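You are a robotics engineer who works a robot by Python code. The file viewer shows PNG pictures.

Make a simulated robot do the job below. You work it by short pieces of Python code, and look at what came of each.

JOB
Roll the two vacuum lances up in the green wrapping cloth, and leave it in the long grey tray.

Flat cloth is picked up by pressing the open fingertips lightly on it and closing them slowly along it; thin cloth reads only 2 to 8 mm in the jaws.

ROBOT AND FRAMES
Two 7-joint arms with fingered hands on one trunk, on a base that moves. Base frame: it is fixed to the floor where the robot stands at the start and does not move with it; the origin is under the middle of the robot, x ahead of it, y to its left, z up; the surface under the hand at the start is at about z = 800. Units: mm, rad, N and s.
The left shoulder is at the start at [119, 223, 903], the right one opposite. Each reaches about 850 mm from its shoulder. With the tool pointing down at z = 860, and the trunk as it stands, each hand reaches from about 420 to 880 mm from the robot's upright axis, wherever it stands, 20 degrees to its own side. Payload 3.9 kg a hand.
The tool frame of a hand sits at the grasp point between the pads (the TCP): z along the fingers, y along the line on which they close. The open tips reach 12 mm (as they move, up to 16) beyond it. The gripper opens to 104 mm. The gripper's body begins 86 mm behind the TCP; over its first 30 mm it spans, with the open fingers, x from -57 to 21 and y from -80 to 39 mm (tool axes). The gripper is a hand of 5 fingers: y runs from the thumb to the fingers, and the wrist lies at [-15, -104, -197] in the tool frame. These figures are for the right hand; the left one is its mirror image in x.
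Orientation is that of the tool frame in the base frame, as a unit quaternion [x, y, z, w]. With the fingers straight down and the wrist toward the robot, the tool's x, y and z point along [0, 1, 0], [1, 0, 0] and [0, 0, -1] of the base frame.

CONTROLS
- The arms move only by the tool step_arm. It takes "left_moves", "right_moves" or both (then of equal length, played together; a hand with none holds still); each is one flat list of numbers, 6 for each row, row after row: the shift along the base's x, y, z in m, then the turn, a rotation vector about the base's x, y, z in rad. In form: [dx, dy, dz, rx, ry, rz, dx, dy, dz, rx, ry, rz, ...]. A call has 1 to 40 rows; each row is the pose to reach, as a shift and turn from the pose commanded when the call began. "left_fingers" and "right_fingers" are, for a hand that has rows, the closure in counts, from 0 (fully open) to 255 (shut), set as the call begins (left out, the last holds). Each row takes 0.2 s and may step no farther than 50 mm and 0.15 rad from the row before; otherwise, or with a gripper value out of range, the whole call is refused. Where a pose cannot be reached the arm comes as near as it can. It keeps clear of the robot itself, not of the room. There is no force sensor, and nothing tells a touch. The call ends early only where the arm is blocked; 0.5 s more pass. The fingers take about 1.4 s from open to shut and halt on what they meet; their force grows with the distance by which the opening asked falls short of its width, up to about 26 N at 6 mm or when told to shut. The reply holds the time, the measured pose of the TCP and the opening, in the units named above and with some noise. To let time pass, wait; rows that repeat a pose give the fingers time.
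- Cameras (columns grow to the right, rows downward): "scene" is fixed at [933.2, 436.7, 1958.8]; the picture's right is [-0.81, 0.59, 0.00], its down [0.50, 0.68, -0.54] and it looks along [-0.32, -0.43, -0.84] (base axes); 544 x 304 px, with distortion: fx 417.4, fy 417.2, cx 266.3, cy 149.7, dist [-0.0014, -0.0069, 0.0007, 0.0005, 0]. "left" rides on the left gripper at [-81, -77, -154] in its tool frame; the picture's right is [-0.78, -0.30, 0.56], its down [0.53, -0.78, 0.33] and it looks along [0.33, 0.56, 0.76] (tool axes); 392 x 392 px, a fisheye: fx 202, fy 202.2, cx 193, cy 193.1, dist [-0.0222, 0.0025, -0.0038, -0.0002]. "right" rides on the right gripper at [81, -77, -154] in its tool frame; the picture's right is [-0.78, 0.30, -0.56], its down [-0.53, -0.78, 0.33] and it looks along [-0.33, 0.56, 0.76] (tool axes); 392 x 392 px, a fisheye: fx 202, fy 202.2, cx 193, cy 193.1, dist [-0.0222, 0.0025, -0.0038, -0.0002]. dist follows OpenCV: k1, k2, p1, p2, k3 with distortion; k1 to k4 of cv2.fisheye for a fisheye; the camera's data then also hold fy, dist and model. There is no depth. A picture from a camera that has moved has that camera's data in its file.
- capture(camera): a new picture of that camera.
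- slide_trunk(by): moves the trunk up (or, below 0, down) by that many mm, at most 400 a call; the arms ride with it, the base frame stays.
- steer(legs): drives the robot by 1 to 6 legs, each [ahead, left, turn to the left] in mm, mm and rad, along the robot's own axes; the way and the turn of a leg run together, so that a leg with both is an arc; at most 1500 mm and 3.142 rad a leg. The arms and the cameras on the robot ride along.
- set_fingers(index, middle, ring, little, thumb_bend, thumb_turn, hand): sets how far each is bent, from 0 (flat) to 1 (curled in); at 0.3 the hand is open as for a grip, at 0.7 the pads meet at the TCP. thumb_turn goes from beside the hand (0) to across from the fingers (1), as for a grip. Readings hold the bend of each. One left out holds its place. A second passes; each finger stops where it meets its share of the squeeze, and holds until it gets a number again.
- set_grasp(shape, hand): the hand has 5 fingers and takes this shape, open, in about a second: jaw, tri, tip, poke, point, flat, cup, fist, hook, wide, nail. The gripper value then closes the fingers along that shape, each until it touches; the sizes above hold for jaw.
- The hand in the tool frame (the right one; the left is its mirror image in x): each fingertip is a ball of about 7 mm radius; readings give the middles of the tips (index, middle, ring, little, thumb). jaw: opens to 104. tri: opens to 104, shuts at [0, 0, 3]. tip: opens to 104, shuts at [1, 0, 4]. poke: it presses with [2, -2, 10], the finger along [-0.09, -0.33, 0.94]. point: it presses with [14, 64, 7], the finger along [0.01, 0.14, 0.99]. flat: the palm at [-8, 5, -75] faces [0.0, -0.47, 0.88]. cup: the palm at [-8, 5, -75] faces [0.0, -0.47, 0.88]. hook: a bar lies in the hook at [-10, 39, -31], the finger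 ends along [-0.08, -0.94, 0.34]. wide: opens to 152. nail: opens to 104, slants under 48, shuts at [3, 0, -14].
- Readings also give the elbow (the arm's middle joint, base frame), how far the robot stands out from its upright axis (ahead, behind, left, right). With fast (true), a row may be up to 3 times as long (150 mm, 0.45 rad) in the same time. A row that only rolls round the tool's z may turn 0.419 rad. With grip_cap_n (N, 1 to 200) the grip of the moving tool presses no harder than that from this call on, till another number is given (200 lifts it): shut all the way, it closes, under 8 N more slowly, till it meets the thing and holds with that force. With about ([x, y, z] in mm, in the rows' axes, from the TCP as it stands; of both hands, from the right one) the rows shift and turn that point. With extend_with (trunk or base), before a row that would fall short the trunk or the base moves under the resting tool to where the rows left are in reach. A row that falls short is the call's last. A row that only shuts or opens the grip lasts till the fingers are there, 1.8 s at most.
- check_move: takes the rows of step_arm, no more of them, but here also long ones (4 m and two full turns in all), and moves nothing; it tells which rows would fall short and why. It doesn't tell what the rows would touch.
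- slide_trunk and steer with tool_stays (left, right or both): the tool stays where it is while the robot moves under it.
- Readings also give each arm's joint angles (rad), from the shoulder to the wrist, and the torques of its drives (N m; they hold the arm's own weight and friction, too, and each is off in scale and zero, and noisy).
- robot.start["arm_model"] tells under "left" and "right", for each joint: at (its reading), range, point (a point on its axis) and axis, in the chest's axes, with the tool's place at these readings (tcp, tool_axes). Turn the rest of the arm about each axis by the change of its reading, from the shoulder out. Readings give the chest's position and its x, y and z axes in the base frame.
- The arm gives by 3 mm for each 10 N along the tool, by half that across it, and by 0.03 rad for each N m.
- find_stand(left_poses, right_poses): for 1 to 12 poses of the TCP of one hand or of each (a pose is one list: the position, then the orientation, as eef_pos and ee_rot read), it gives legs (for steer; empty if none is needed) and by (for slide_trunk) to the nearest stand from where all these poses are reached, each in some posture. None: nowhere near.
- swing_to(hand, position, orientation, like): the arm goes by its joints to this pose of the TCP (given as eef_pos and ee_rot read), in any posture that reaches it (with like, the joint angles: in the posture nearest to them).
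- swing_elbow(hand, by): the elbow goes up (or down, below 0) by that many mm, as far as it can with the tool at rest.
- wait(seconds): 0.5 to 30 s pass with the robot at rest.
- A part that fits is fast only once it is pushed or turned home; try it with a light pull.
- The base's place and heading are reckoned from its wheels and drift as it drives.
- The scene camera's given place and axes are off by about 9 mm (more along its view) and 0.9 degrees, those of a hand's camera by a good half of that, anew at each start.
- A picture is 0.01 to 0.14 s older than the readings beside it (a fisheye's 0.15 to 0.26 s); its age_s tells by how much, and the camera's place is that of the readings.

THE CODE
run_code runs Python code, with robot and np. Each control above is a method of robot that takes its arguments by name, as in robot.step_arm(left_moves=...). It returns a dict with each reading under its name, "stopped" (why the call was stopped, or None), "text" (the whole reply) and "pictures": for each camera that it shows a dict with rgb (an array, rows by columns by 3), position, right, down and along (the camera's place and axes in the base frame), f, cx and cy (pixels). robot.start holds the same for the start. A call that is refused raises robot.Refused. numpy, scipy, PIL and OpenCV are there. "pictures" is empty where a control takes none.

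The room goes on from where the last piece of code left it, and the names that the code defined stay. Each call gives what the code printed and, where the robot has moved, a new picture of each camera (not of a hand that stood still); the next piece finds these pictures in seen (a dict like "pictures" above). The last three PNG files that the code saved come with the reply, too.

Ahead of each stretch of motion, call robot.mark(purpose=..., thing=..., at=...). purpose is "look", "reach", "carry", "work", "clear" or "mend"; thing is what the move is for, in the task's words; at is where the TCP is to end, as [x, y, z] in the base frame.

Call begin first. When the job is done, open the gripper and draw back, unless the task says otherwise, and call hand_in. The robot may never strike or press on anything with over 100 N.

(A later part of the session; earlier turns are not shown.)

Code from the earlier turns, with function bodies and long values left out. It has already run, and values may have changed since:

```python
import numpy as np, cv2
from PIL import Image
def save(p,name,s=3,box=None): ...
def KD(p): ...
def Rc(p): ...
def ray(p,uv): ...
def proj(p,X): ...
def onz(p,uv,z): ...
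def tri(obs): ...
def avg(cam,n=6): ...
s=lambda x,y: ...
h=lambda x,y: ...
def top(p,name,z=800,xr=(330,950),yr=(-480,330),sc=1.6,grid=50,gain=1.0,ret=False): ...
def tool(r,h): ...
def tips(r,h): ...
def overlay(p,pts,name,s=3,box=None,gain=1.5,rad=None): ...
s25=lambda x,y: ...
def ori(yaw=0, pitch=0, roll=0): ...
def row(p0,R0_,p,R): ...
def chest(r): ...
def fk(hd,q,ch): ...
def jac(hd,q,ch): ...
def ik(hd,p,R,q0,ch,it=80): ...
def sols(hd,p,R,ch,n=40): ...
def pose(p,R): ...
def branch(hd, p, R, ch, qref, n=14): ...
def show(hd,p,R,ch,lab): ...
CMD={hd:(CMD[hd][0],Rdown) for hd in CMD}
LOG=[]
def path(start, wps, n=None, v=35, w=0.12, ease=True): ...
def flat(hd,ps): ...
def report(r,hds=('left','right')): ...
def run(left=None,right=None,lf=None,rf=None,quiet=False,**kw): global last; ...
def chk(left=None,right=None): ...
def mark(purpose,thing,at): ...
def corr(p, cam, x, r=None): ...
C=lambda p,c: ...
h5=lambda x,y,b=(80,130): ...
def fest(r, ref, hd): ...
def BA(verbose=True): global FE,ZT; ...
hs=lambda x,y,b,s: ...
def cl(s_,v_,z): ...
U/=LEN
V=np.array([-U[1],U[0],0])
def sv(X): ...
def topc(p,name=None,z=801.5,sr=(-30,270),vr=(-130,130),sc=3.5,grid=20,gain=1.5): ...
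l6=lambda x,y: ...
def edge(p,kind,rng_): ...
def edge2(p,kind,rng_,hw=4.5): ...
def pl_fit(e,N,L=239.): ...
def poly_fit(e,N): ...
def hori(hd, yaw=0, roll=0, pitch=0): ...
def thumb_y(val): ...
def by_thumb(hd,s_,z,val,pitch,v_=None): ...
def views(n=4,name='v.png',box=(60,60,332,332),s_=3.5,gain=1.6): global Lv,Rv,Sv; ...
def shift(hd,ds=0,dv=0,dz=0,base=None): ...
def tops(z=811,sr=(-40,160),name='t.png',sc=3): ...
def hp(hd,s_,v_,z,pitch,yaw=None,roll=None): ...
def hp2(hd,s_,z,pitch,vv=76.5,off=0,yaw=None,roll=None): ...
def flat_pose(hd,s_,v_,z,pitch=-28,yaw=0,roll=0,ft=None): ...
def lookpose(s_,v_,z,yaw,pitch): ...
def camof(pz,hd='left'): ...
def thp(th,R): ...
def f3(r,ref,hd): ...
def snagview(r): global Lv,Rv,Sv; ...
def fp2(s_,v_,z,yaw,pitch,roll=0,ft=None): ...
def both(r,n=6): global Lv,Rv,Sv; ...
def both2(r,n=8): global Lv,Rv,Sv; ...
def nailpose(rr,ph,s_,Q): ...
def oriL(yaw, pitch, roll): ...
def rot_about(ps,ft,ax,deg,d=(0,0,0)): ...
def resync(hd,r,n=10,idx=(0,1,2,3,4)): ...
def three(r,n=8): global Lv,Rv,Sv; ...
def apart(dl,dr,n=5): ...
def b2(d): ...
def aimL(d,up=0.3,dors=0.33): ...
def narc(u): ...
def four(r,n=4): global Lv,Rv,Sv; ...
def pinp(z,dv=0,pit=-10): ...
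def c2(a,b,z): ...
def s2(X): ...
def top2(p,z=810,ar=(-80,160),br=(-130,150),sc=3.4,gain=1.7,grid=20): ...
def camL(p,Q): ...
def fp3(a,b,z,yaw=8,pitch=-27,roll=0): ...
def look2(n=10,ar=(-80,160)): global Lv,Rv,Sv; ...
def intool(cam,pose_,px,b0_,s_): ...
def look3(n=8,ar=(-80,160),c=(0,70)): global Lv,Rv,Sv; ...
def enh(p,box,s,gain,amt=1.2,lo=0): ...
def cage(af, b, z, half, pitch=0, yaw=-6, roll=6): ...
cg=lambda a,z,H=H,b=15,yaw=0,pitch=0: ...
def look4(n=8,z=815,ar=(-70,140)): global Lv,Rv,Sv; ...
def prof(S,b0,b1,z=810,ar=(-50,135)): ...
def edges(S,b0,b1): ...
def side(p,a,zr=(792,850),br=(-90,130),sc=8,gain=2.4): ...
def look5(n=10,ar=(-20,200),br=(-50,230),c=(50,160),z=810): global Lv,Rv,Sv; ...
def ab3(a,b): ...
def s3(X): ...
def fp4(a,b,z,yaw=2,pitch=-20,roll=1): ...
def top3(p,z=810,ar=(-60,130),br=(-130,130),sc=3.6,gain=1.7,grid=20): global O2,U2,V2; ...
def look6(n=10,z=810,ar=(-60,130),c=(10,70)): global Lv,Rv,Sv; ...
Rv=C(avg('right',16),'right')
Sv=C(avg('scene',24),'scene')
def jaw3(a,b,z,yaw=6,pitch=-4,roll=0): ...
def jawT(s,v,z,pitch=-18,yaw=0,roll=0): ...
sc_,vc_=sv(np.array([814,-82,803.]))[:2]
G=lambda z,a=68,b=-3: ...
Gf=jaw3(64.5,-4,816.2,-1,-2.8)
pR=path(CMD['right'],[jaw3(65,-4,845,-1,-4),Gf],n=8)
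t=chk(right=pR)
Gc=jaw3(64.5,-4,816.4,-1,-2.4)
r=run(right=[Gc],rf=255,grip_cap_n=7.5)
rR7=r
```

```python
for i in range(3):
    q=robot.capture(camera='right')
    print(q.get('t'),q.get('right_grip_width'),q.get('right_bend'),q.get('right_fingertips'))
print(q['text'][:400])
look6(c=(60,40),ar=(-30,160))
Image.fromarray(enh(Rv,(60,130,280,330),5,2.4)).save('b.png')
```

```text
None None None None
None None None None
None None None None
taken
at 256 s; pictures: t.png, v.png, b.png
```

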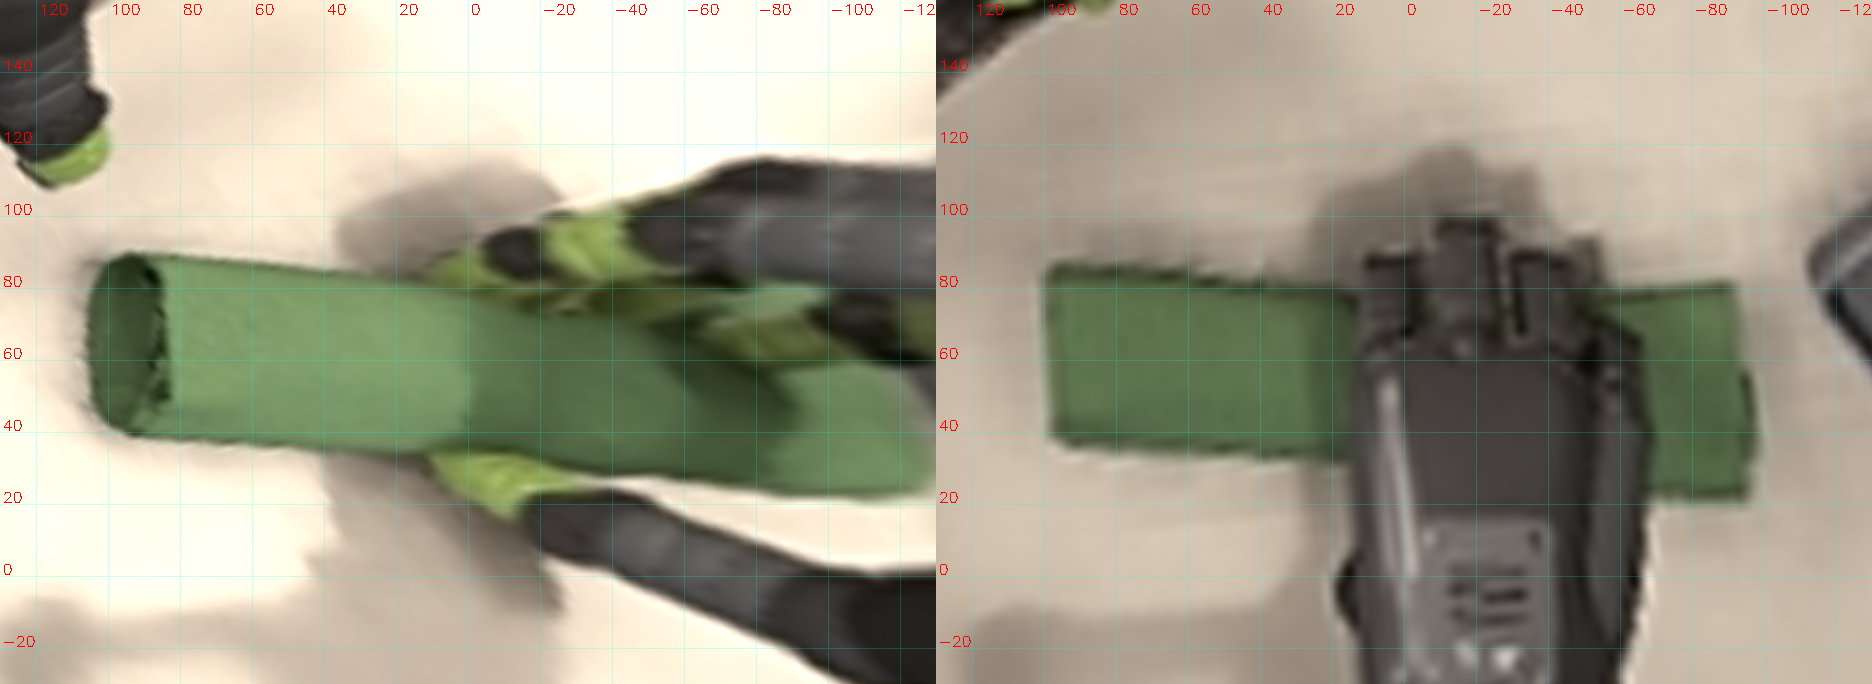

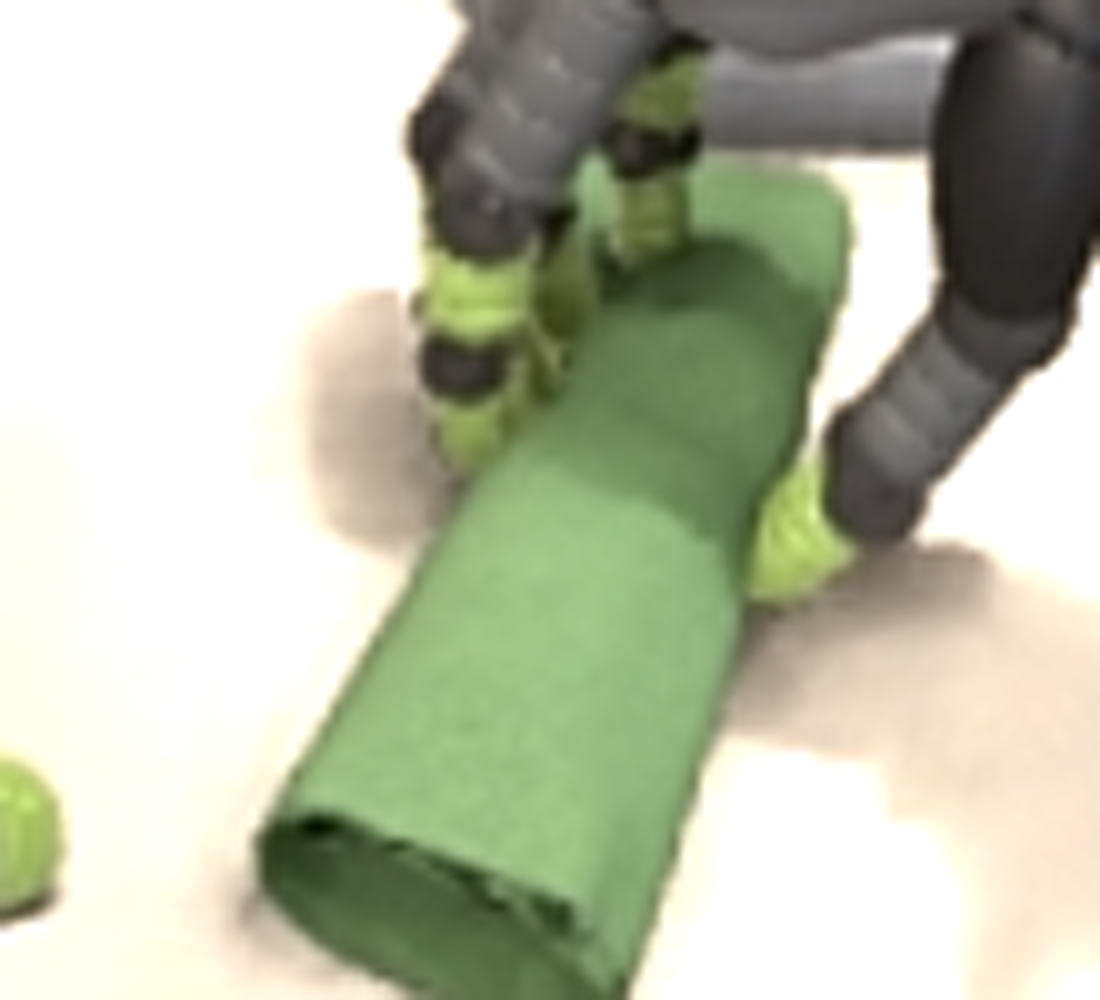

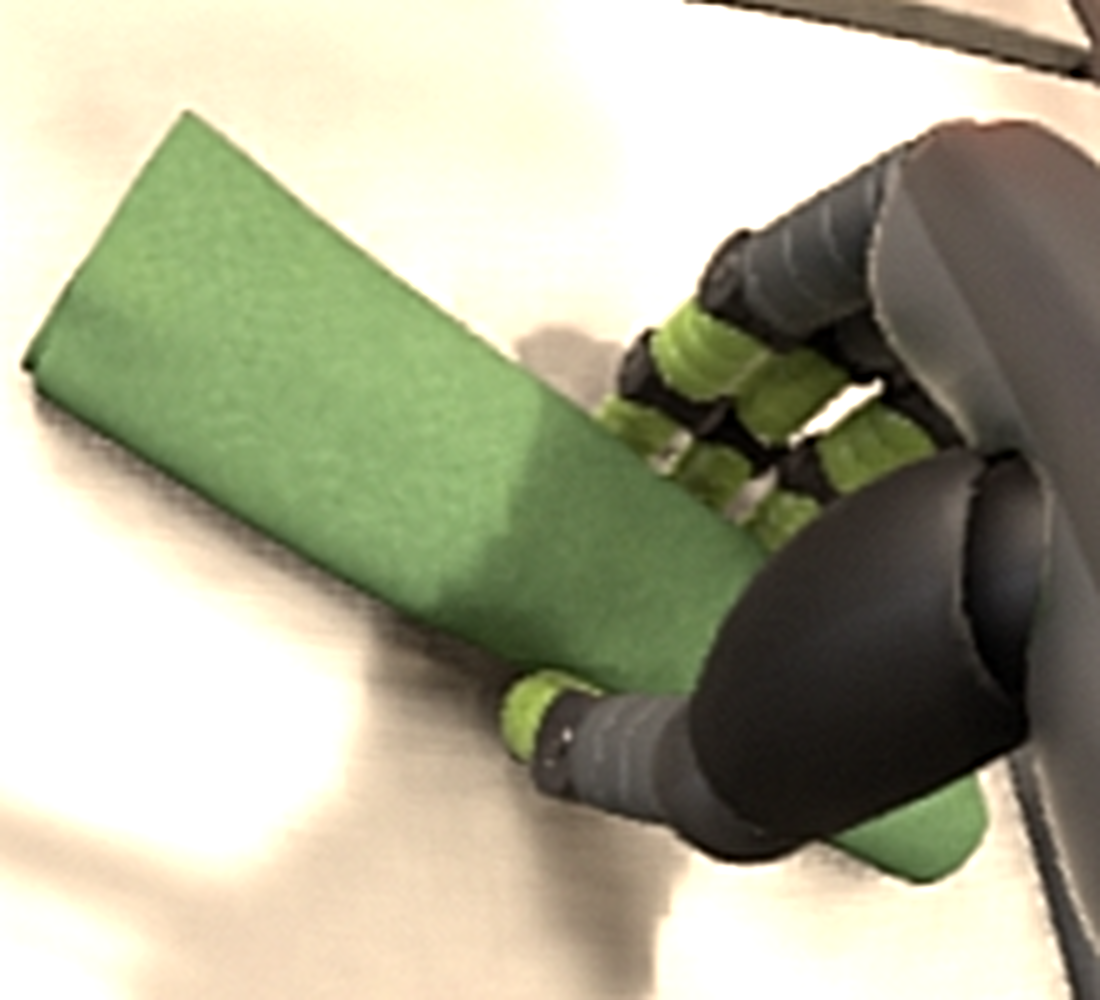

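```python
pR=[jaw3(64.5,-4,z,-1,-2.4) for z in (817,819,823,828,832,834)]
mark('carry','green wrapping cloth',jawT(sc_,vc_,820,-14)[0])
r=run(right=pR,grip_cap_n=10)
print(np.round([s3(x) for x in tips(r,'right')],1), f3(r,rR7,'right'))
look6(c=(60,40),ar=(-30,160),z=828)
Image.fromarray(enh(Rv,(60,130,280,330),5,2.4)).save('b.png')
```

```text
t 257.9 stopped None
right pos [678.8 126.7 832.9] err [ 1.37  0.67 -1.1 ] roterr [ 0.84 -0.23 -0.25] grip 22.4 
   q [2.363, 0.023, -1.841, 1.065, -1.248, 0.855, -2.906] tau [18.59, 2.03, 6.32, -3.49, -0.06, -0.97, -0.08] elbow [423.0, -212.0, 1022.4]
   tips [[6.5, 14.1, 5.4], [-12.2, 13.2, 4.6], [-28.6, 11.3, 0.7], [-44.3, 6.6, -11.3], [2.2, -34.8, 3.7]] bend [0.63, 0.65, 0.67, 0.7, 0.55, 0.99]
[[ 80.4   1.7 828.3]
 [ 79.1 -17.  828.9]
 [ 76.6 -33.4 832.6]
 [ 70.9 -49.1 844.2]
 [ 31.4  -1.6 827.3]] [ 0.8  0.5 -1.2]
at 260 s; pictures: scene, right, t.png, v.png, b.png
```

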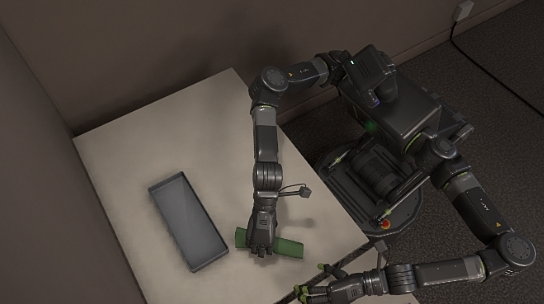

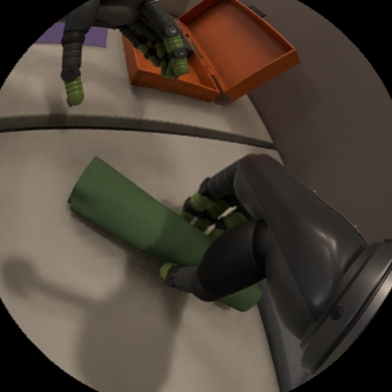

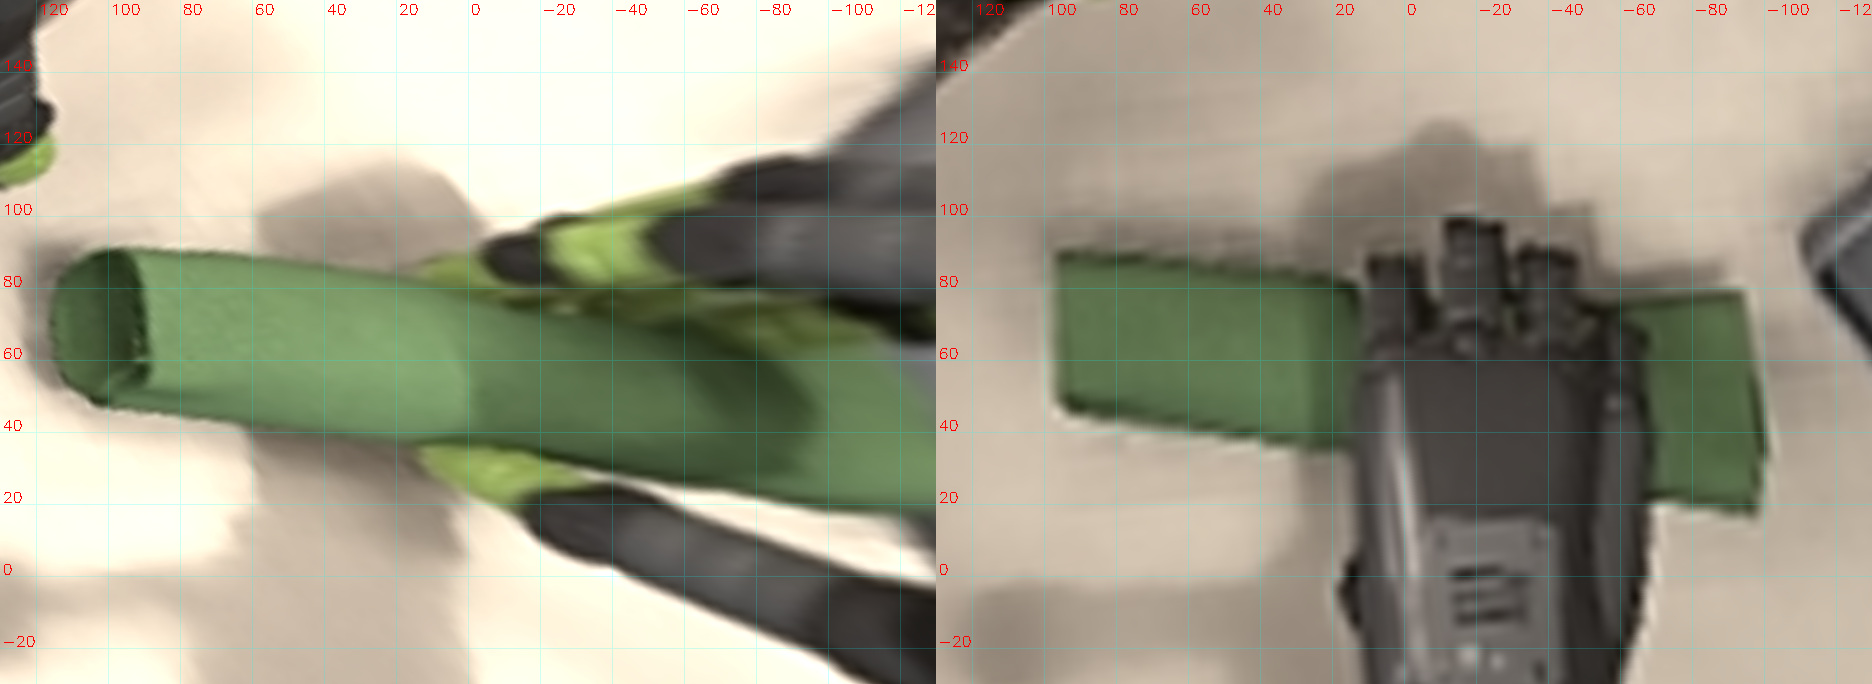

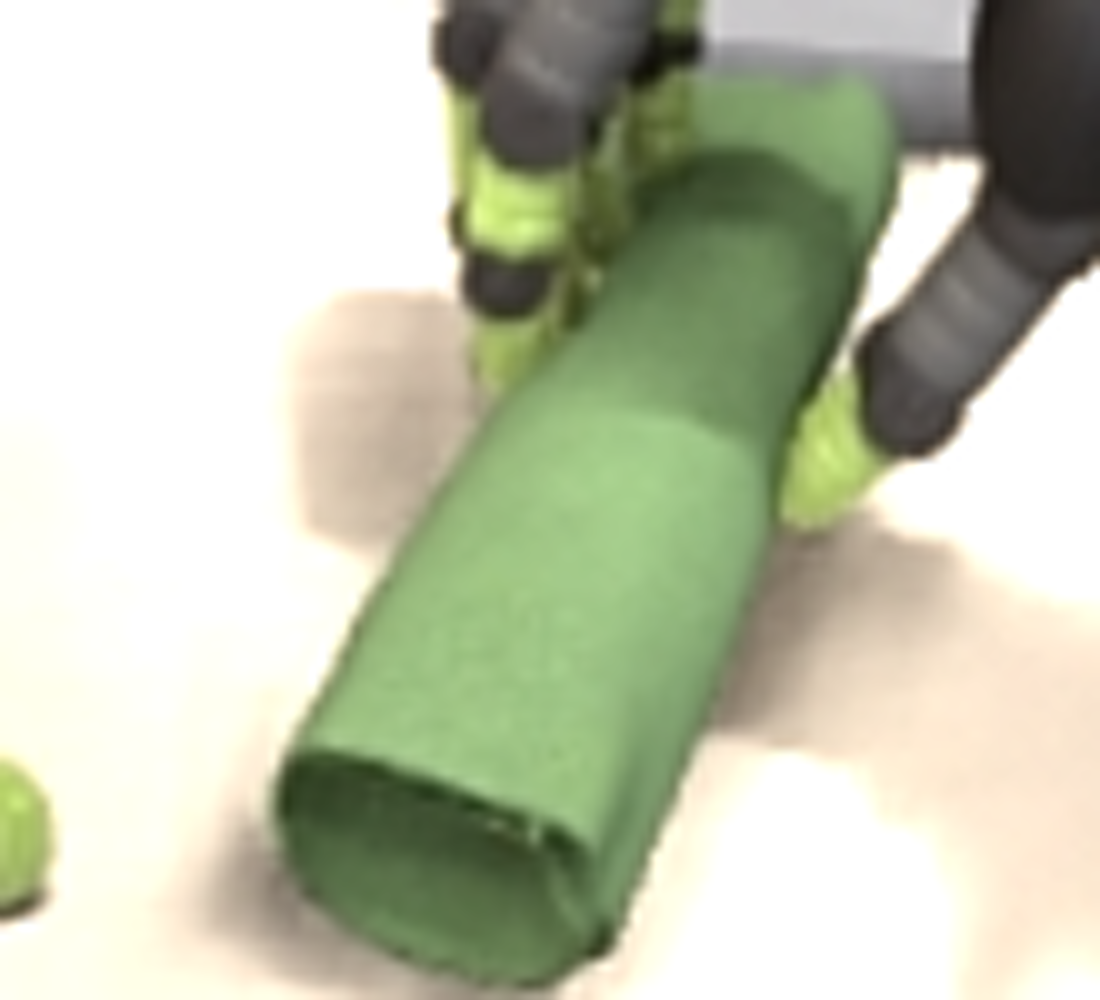

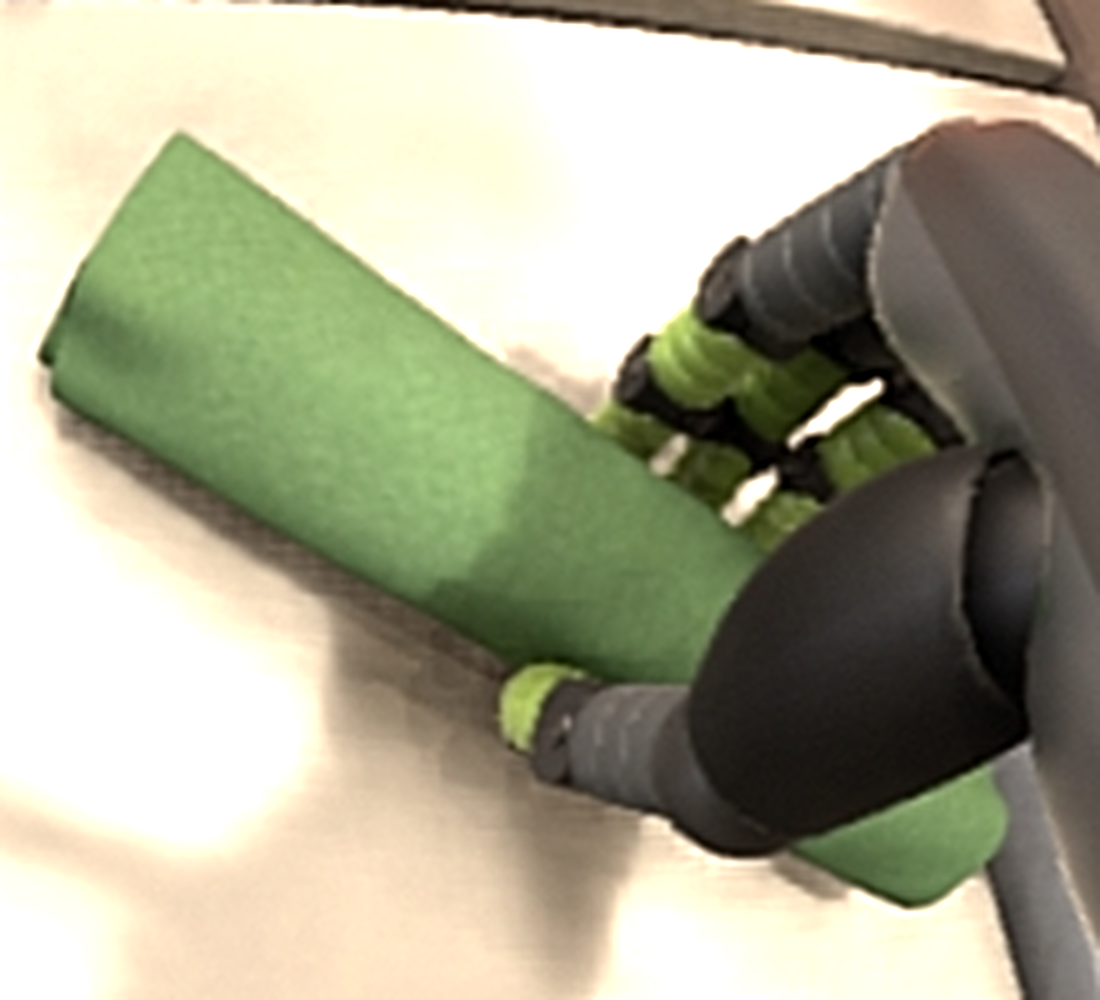

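```python
pR=path(CMD['right'],[jaw3(64.5,-4,860,-3,-4),jaw3(66,-12,884,-12,-7)],n=7)
t=chk(right=pR)
r=run(right=pR)
print(np.round([s3(x) for x in tips(r,'right')],1))
Lv=C(avg('left',8),'left');Rv=C(avg('right',8),'right');Sv=C(avg('scene',16),'scene')
Image.fromarray(enh(Lv,(225,150,365,290),8,2.1)).save('a.png')
Image.fromarray(enh(Rv,(50,130,280,330),5,2.4)).save('b.png')
Image.fromarray(enh(Sv,(200,190,320,280),10,1.7)).save('c.png')
```

```text
every row is in reach
right fingertips at the last pose, as now bent (base frame): [[694.0, 137.0, 880.0], [703.0, 121.0, 879.0], [710.0, 106.0, 883.0], [714.0, 91.0, 895.0], [655.0, 105.0, 875.0]]
t 263.4 stopped None
right pos [684.4 123.1 882.3] err [ 0.07  1.39 -1.7 ] roterr [ 1.01 -0.25 -0.2 ] grip 22.4 
   q [2.505, 0.026, -1.916, 1.124, -1.306, 0.82, -2.611] tau [18.41, 3.42, 6.06, -4.33, -0.28, -0.97, -0.11] elbow [402.8, -213.4, 1063.0]
   tips [[6.5, 14.1, 5.4], [-12.2, 13.2, 4.6], [-28.6, 11.3, 0.7], [-44.3, 6.6, -11.3], [2.2, -34.8, 3.7]] bend [0.63, 0.65, 0.67, 0.7, 0.55, 0.99]
[[ 82.8  -7.8 878.9]
 [ 77.9 -25.9 879.4]
 [ 72.1 -41.5 882.8]
 [ 62.6 -55.6 893.9]
 [ 34.3  -1.7 873.9]]
at 264 s; pictures: scene, right, a.png, b.png, c.png
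```

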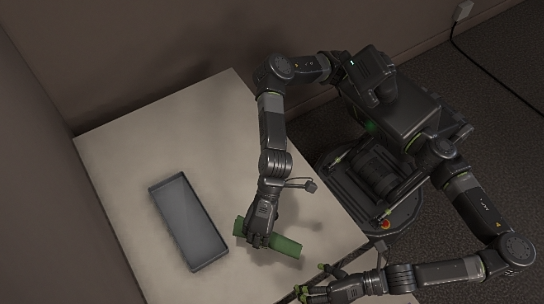

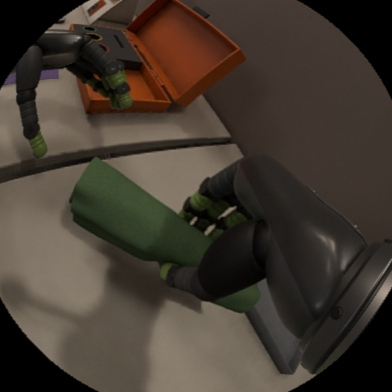

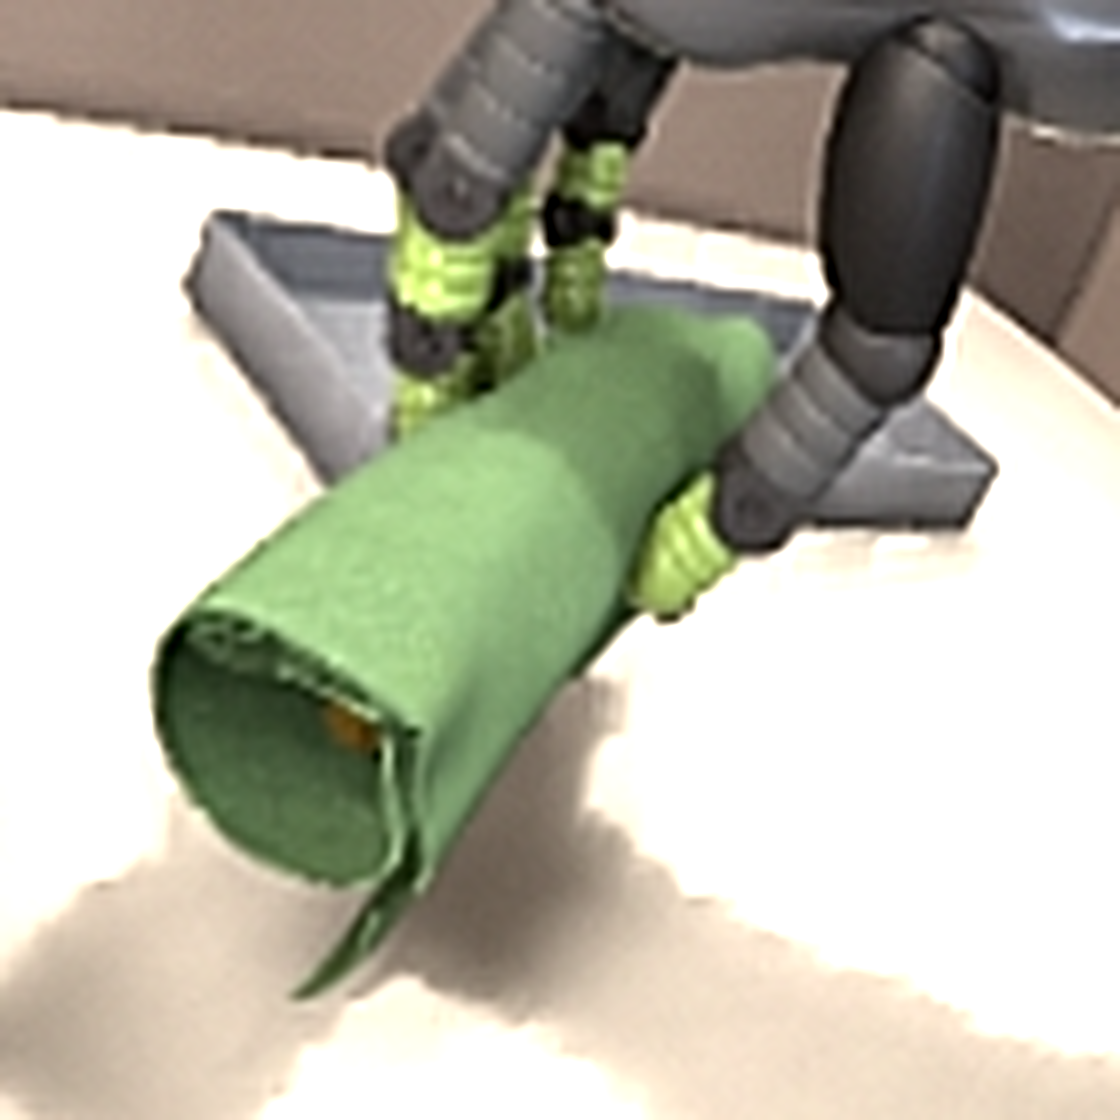

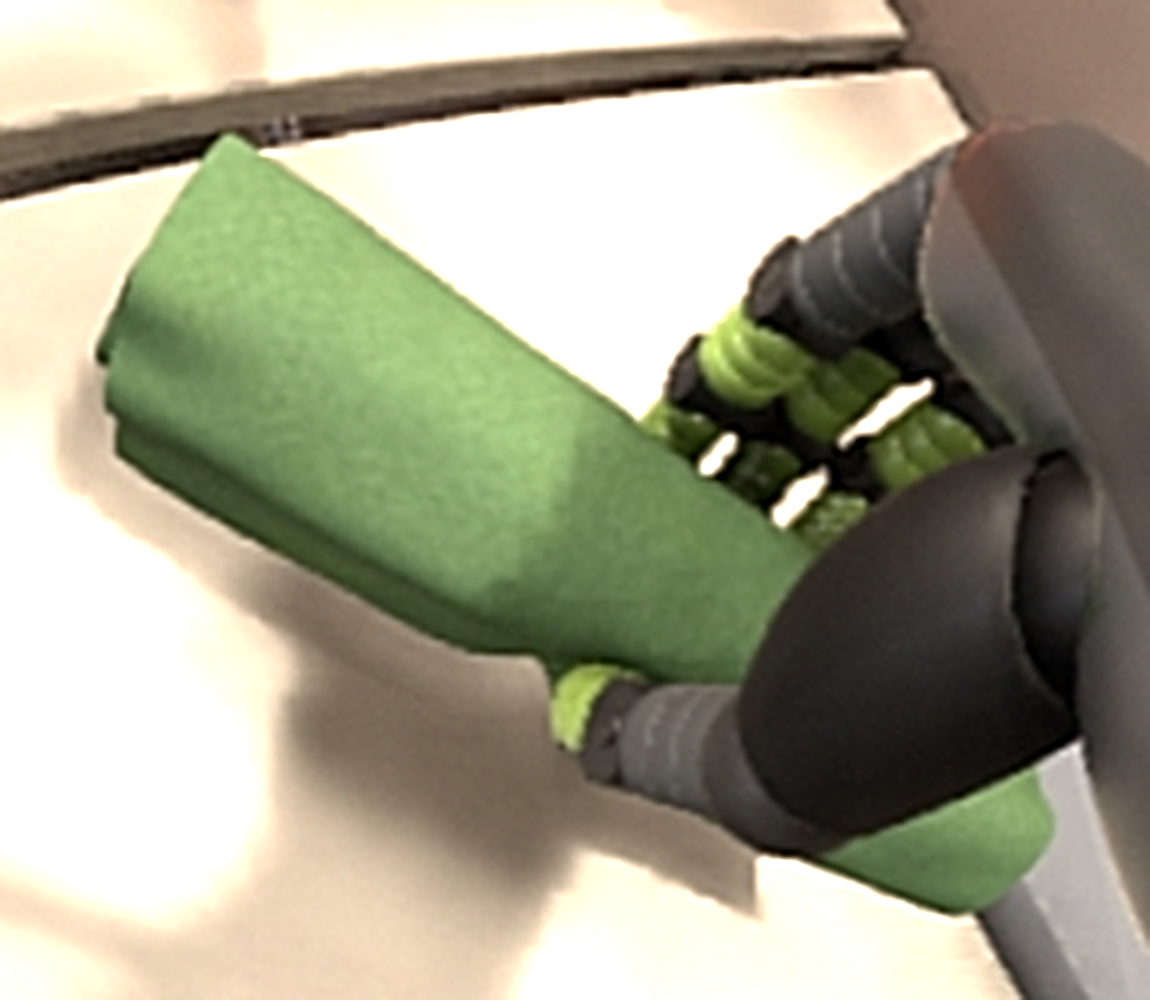

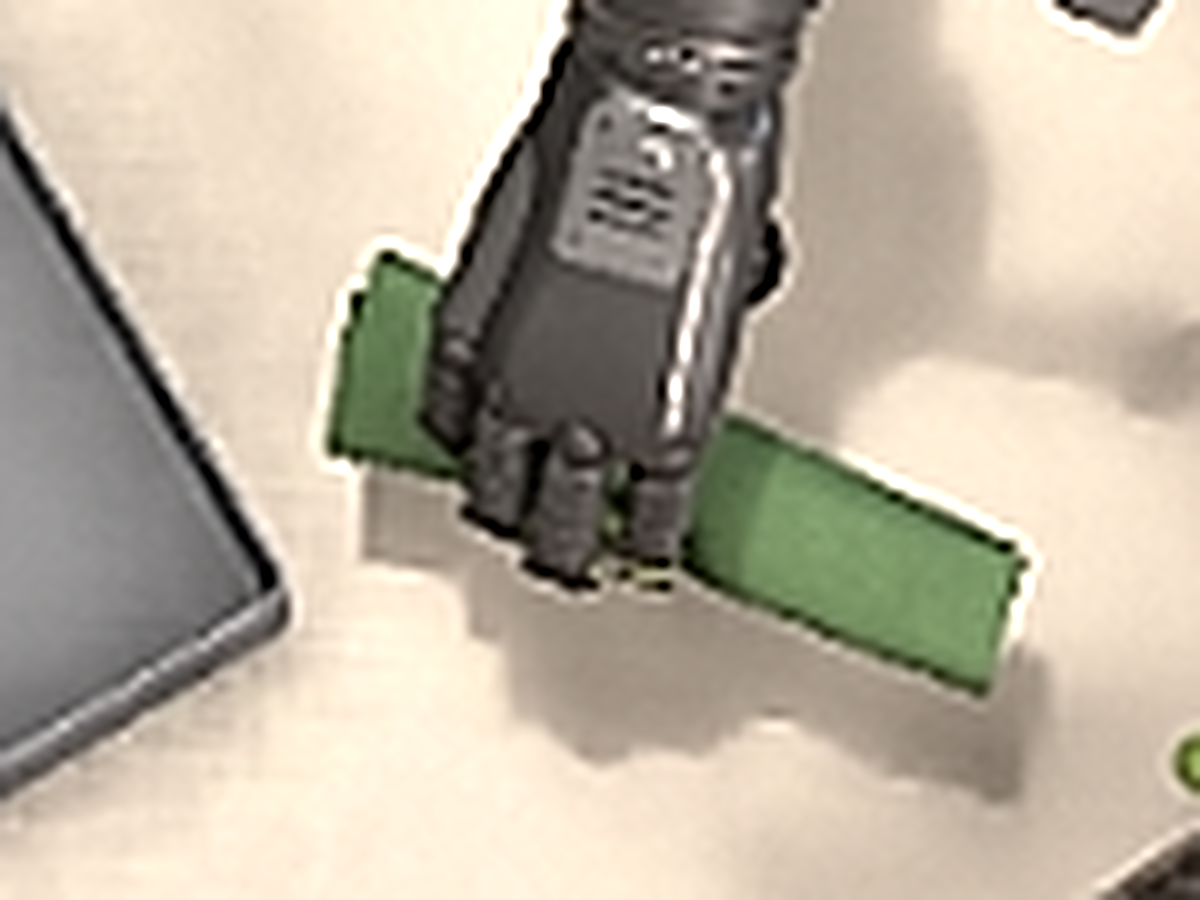

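```python
pT,RT=tool(r,'right')
def toolview(p,x,yr=(-90,70),zr=(-90,55),sc=5.5,gain=2.1):
    W=int((yr[1]-yr[0])*sc);H_=int((zr[1]-zr[0])*sc)
    yy,zz=np.meshgrid(yr[1]-np.arange(W)/sc,zr[0]+np.arange(H_)/sc)
    X=pT+RT.apply(np.c_[np.full(yy.size,x),yy.ravel(),zz.ravel()])
    uv=proj(p,X).astype(np.float32).reshape(H_,W,2)
    im=np.clip(cv2.remap(p['rgb'].astype(np.float32),uv[...,0],uv[...,1],cv2.INTER_CUBIC)*gain,0,255).astype(np.uint8); ov=im.copy()
    for z in range(zr[0],zr[1],10):
        r_=int((z-zr[0])*sc); cv2.line(ov,(0,r_),(W,r_),(0,255,255),1)
        for q in(im,ov): cv2.putText(q,str(z),(2,r_-2),0,0.45,(255,0,0),1)
    for y in range(yr[0],yr[1],10):
        c_=int((yr[1]-y)*sc); cv2.line(ov,(c_,0),(c_,H_),(0,255,255),1)
        for q in(im,ov): cv2.putText(q,str(y),(c_+2,14),0,0.45,(255,0,0),1)
    im=cv2.addWeighted(im,0.75,ov,0.25,0)
    for t in np.array(r['right_fingertips']):
        if abs(t[0]-x)<8: cv2.circle(im,(int((yr[1]-t[1])*sc),int((t[2]-zr[0])*sc)),int(7*sc),(255,0,0),1)
    return im
Image.fromarray(np.hstack([toolview(Lv,3),toolview(Lv,100)])).save('a.png')
print('cam in tool',np.round(RT.inv().apply(Lv['position']-pT)))
# roll corners by left+scene+right
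def topT(p,z,sr=(290,470),vr=(-200,150),sc=4,gain=1.6):
    W=int((vr[1]-vr[0])*sc);H_=int((sr[1]-sr[0])*sc)
    vv,ss=np.meshgrid(vr[1]-np.arange(W)/sc,sr[1]-np.arange(H_)/sc)
    X=cl(0,0,z)+ss.reshape(-1,1)*U+vv.reshape(-1,1)*V
    uv=proj(p,X).astype(np.float32).reshape(H_,W,2)
    im=np.clip(cv2.remap(p['rgb'].astype(np.float32),uv[...,0],uv[...,1],cv2.INTER_CUBIC)*gain,0,255).astype(np.uint8); ov=im.copy()
    for x in range(300,sr[1],20):
        r_=int((sr[1]-x)*sc); cv2.line(ov,(0,r_),(W,r_),(0,255,255),1)
        for q in(im,ov): cv2.putText(q,str(x),(2,r_-2),0,0.5,(255,0,0),1)
    for y in range(-200,vr[1],20):
        c_=int((vr[1]-y)*sc); cv2.line(ov,(c_,0),(c_,H_),(0,255,255),1)
        for q in(im,ov): cv2.putText(q,str(y),(c_+2,14),0,0.45,(255,0,0),1)
    return cv2.addWeighted(im,0.8,ov,0.2,0)
Image.fromarray(topT(Sv,827)).save('t.png')
```

```text
cam in tool [ 271.   -5. -113.]
at 264 s; pictures: a.png, t.png
```

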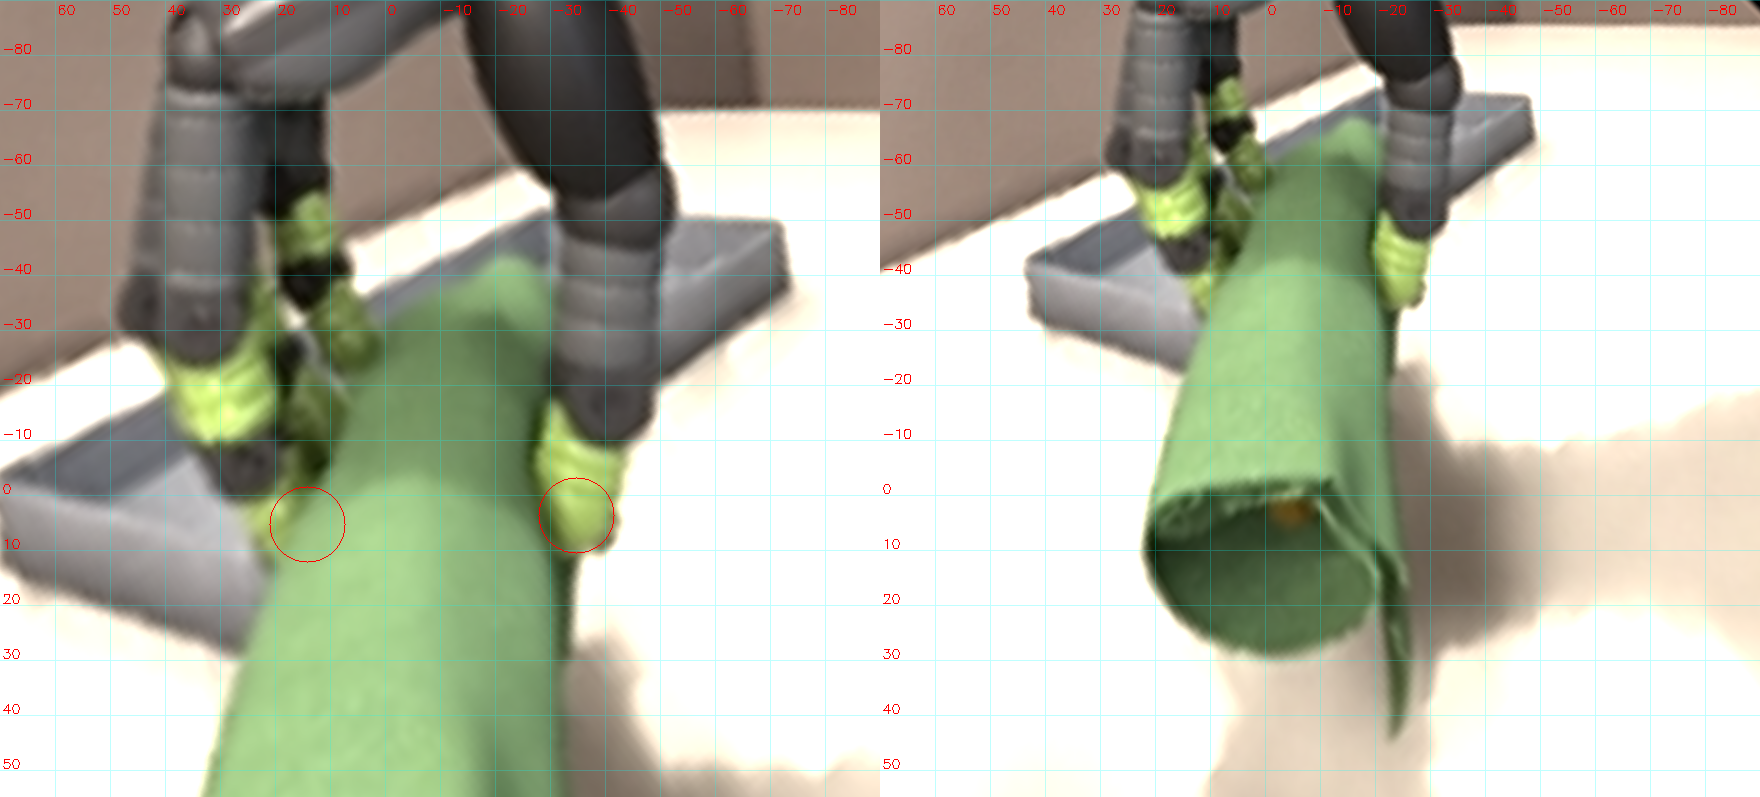

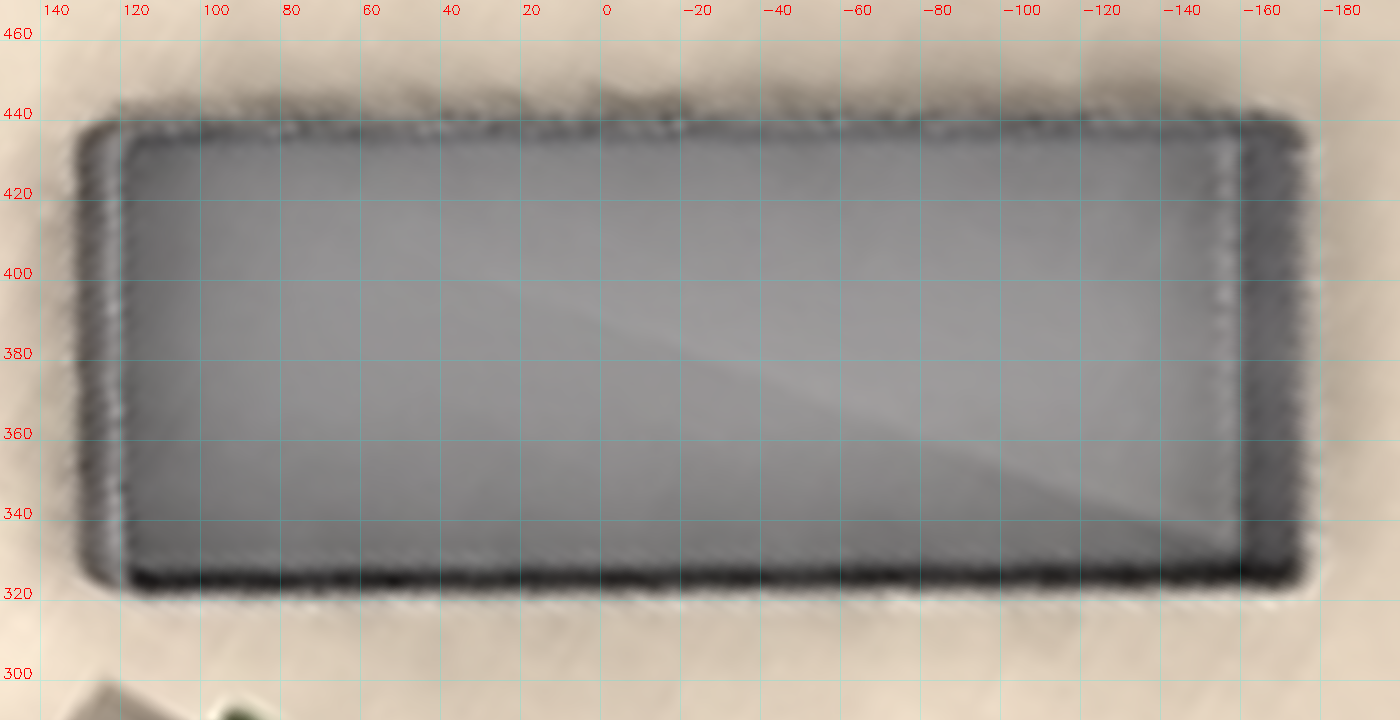

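```python
print(CMD)
from PIL import Image
ps=C(avg('scene',4),'scene'); pr=C(avg('right',4),'right'); pl=C(avg('left',4),'left')
def u8(p): return np.clip(p['rgb'],0,255).astype(np.uint8)
Image.fromarray(u8(ps)).resize((1632,912),Image.LANCZOS).save('s.png')
Image.fromarray(np.hstack([u8(pl),u8(pr)])).resize((1568,784),Image.LANCZOS).save('h.png')
```

```text
{'left': (array([650.26, 273.58, 870.61]), Rotation.from_matrix(array([[ 0.17,  0.93,  0.34],
                            [ 0.63,  0.16, -0.76],
                            [-0.76,  0.34, -0.55]]))), 'right': (array([684.33, 121.71, 884.  ]), Rotation.from_matrix(array([[-0.58,  0.81,  0.1 ],
                            [ 0.82,  0.57,  0.07],
                            [-0.  ,  0.12, -0.99]])))}
at 264 s; pictures: s.png, h.png
```

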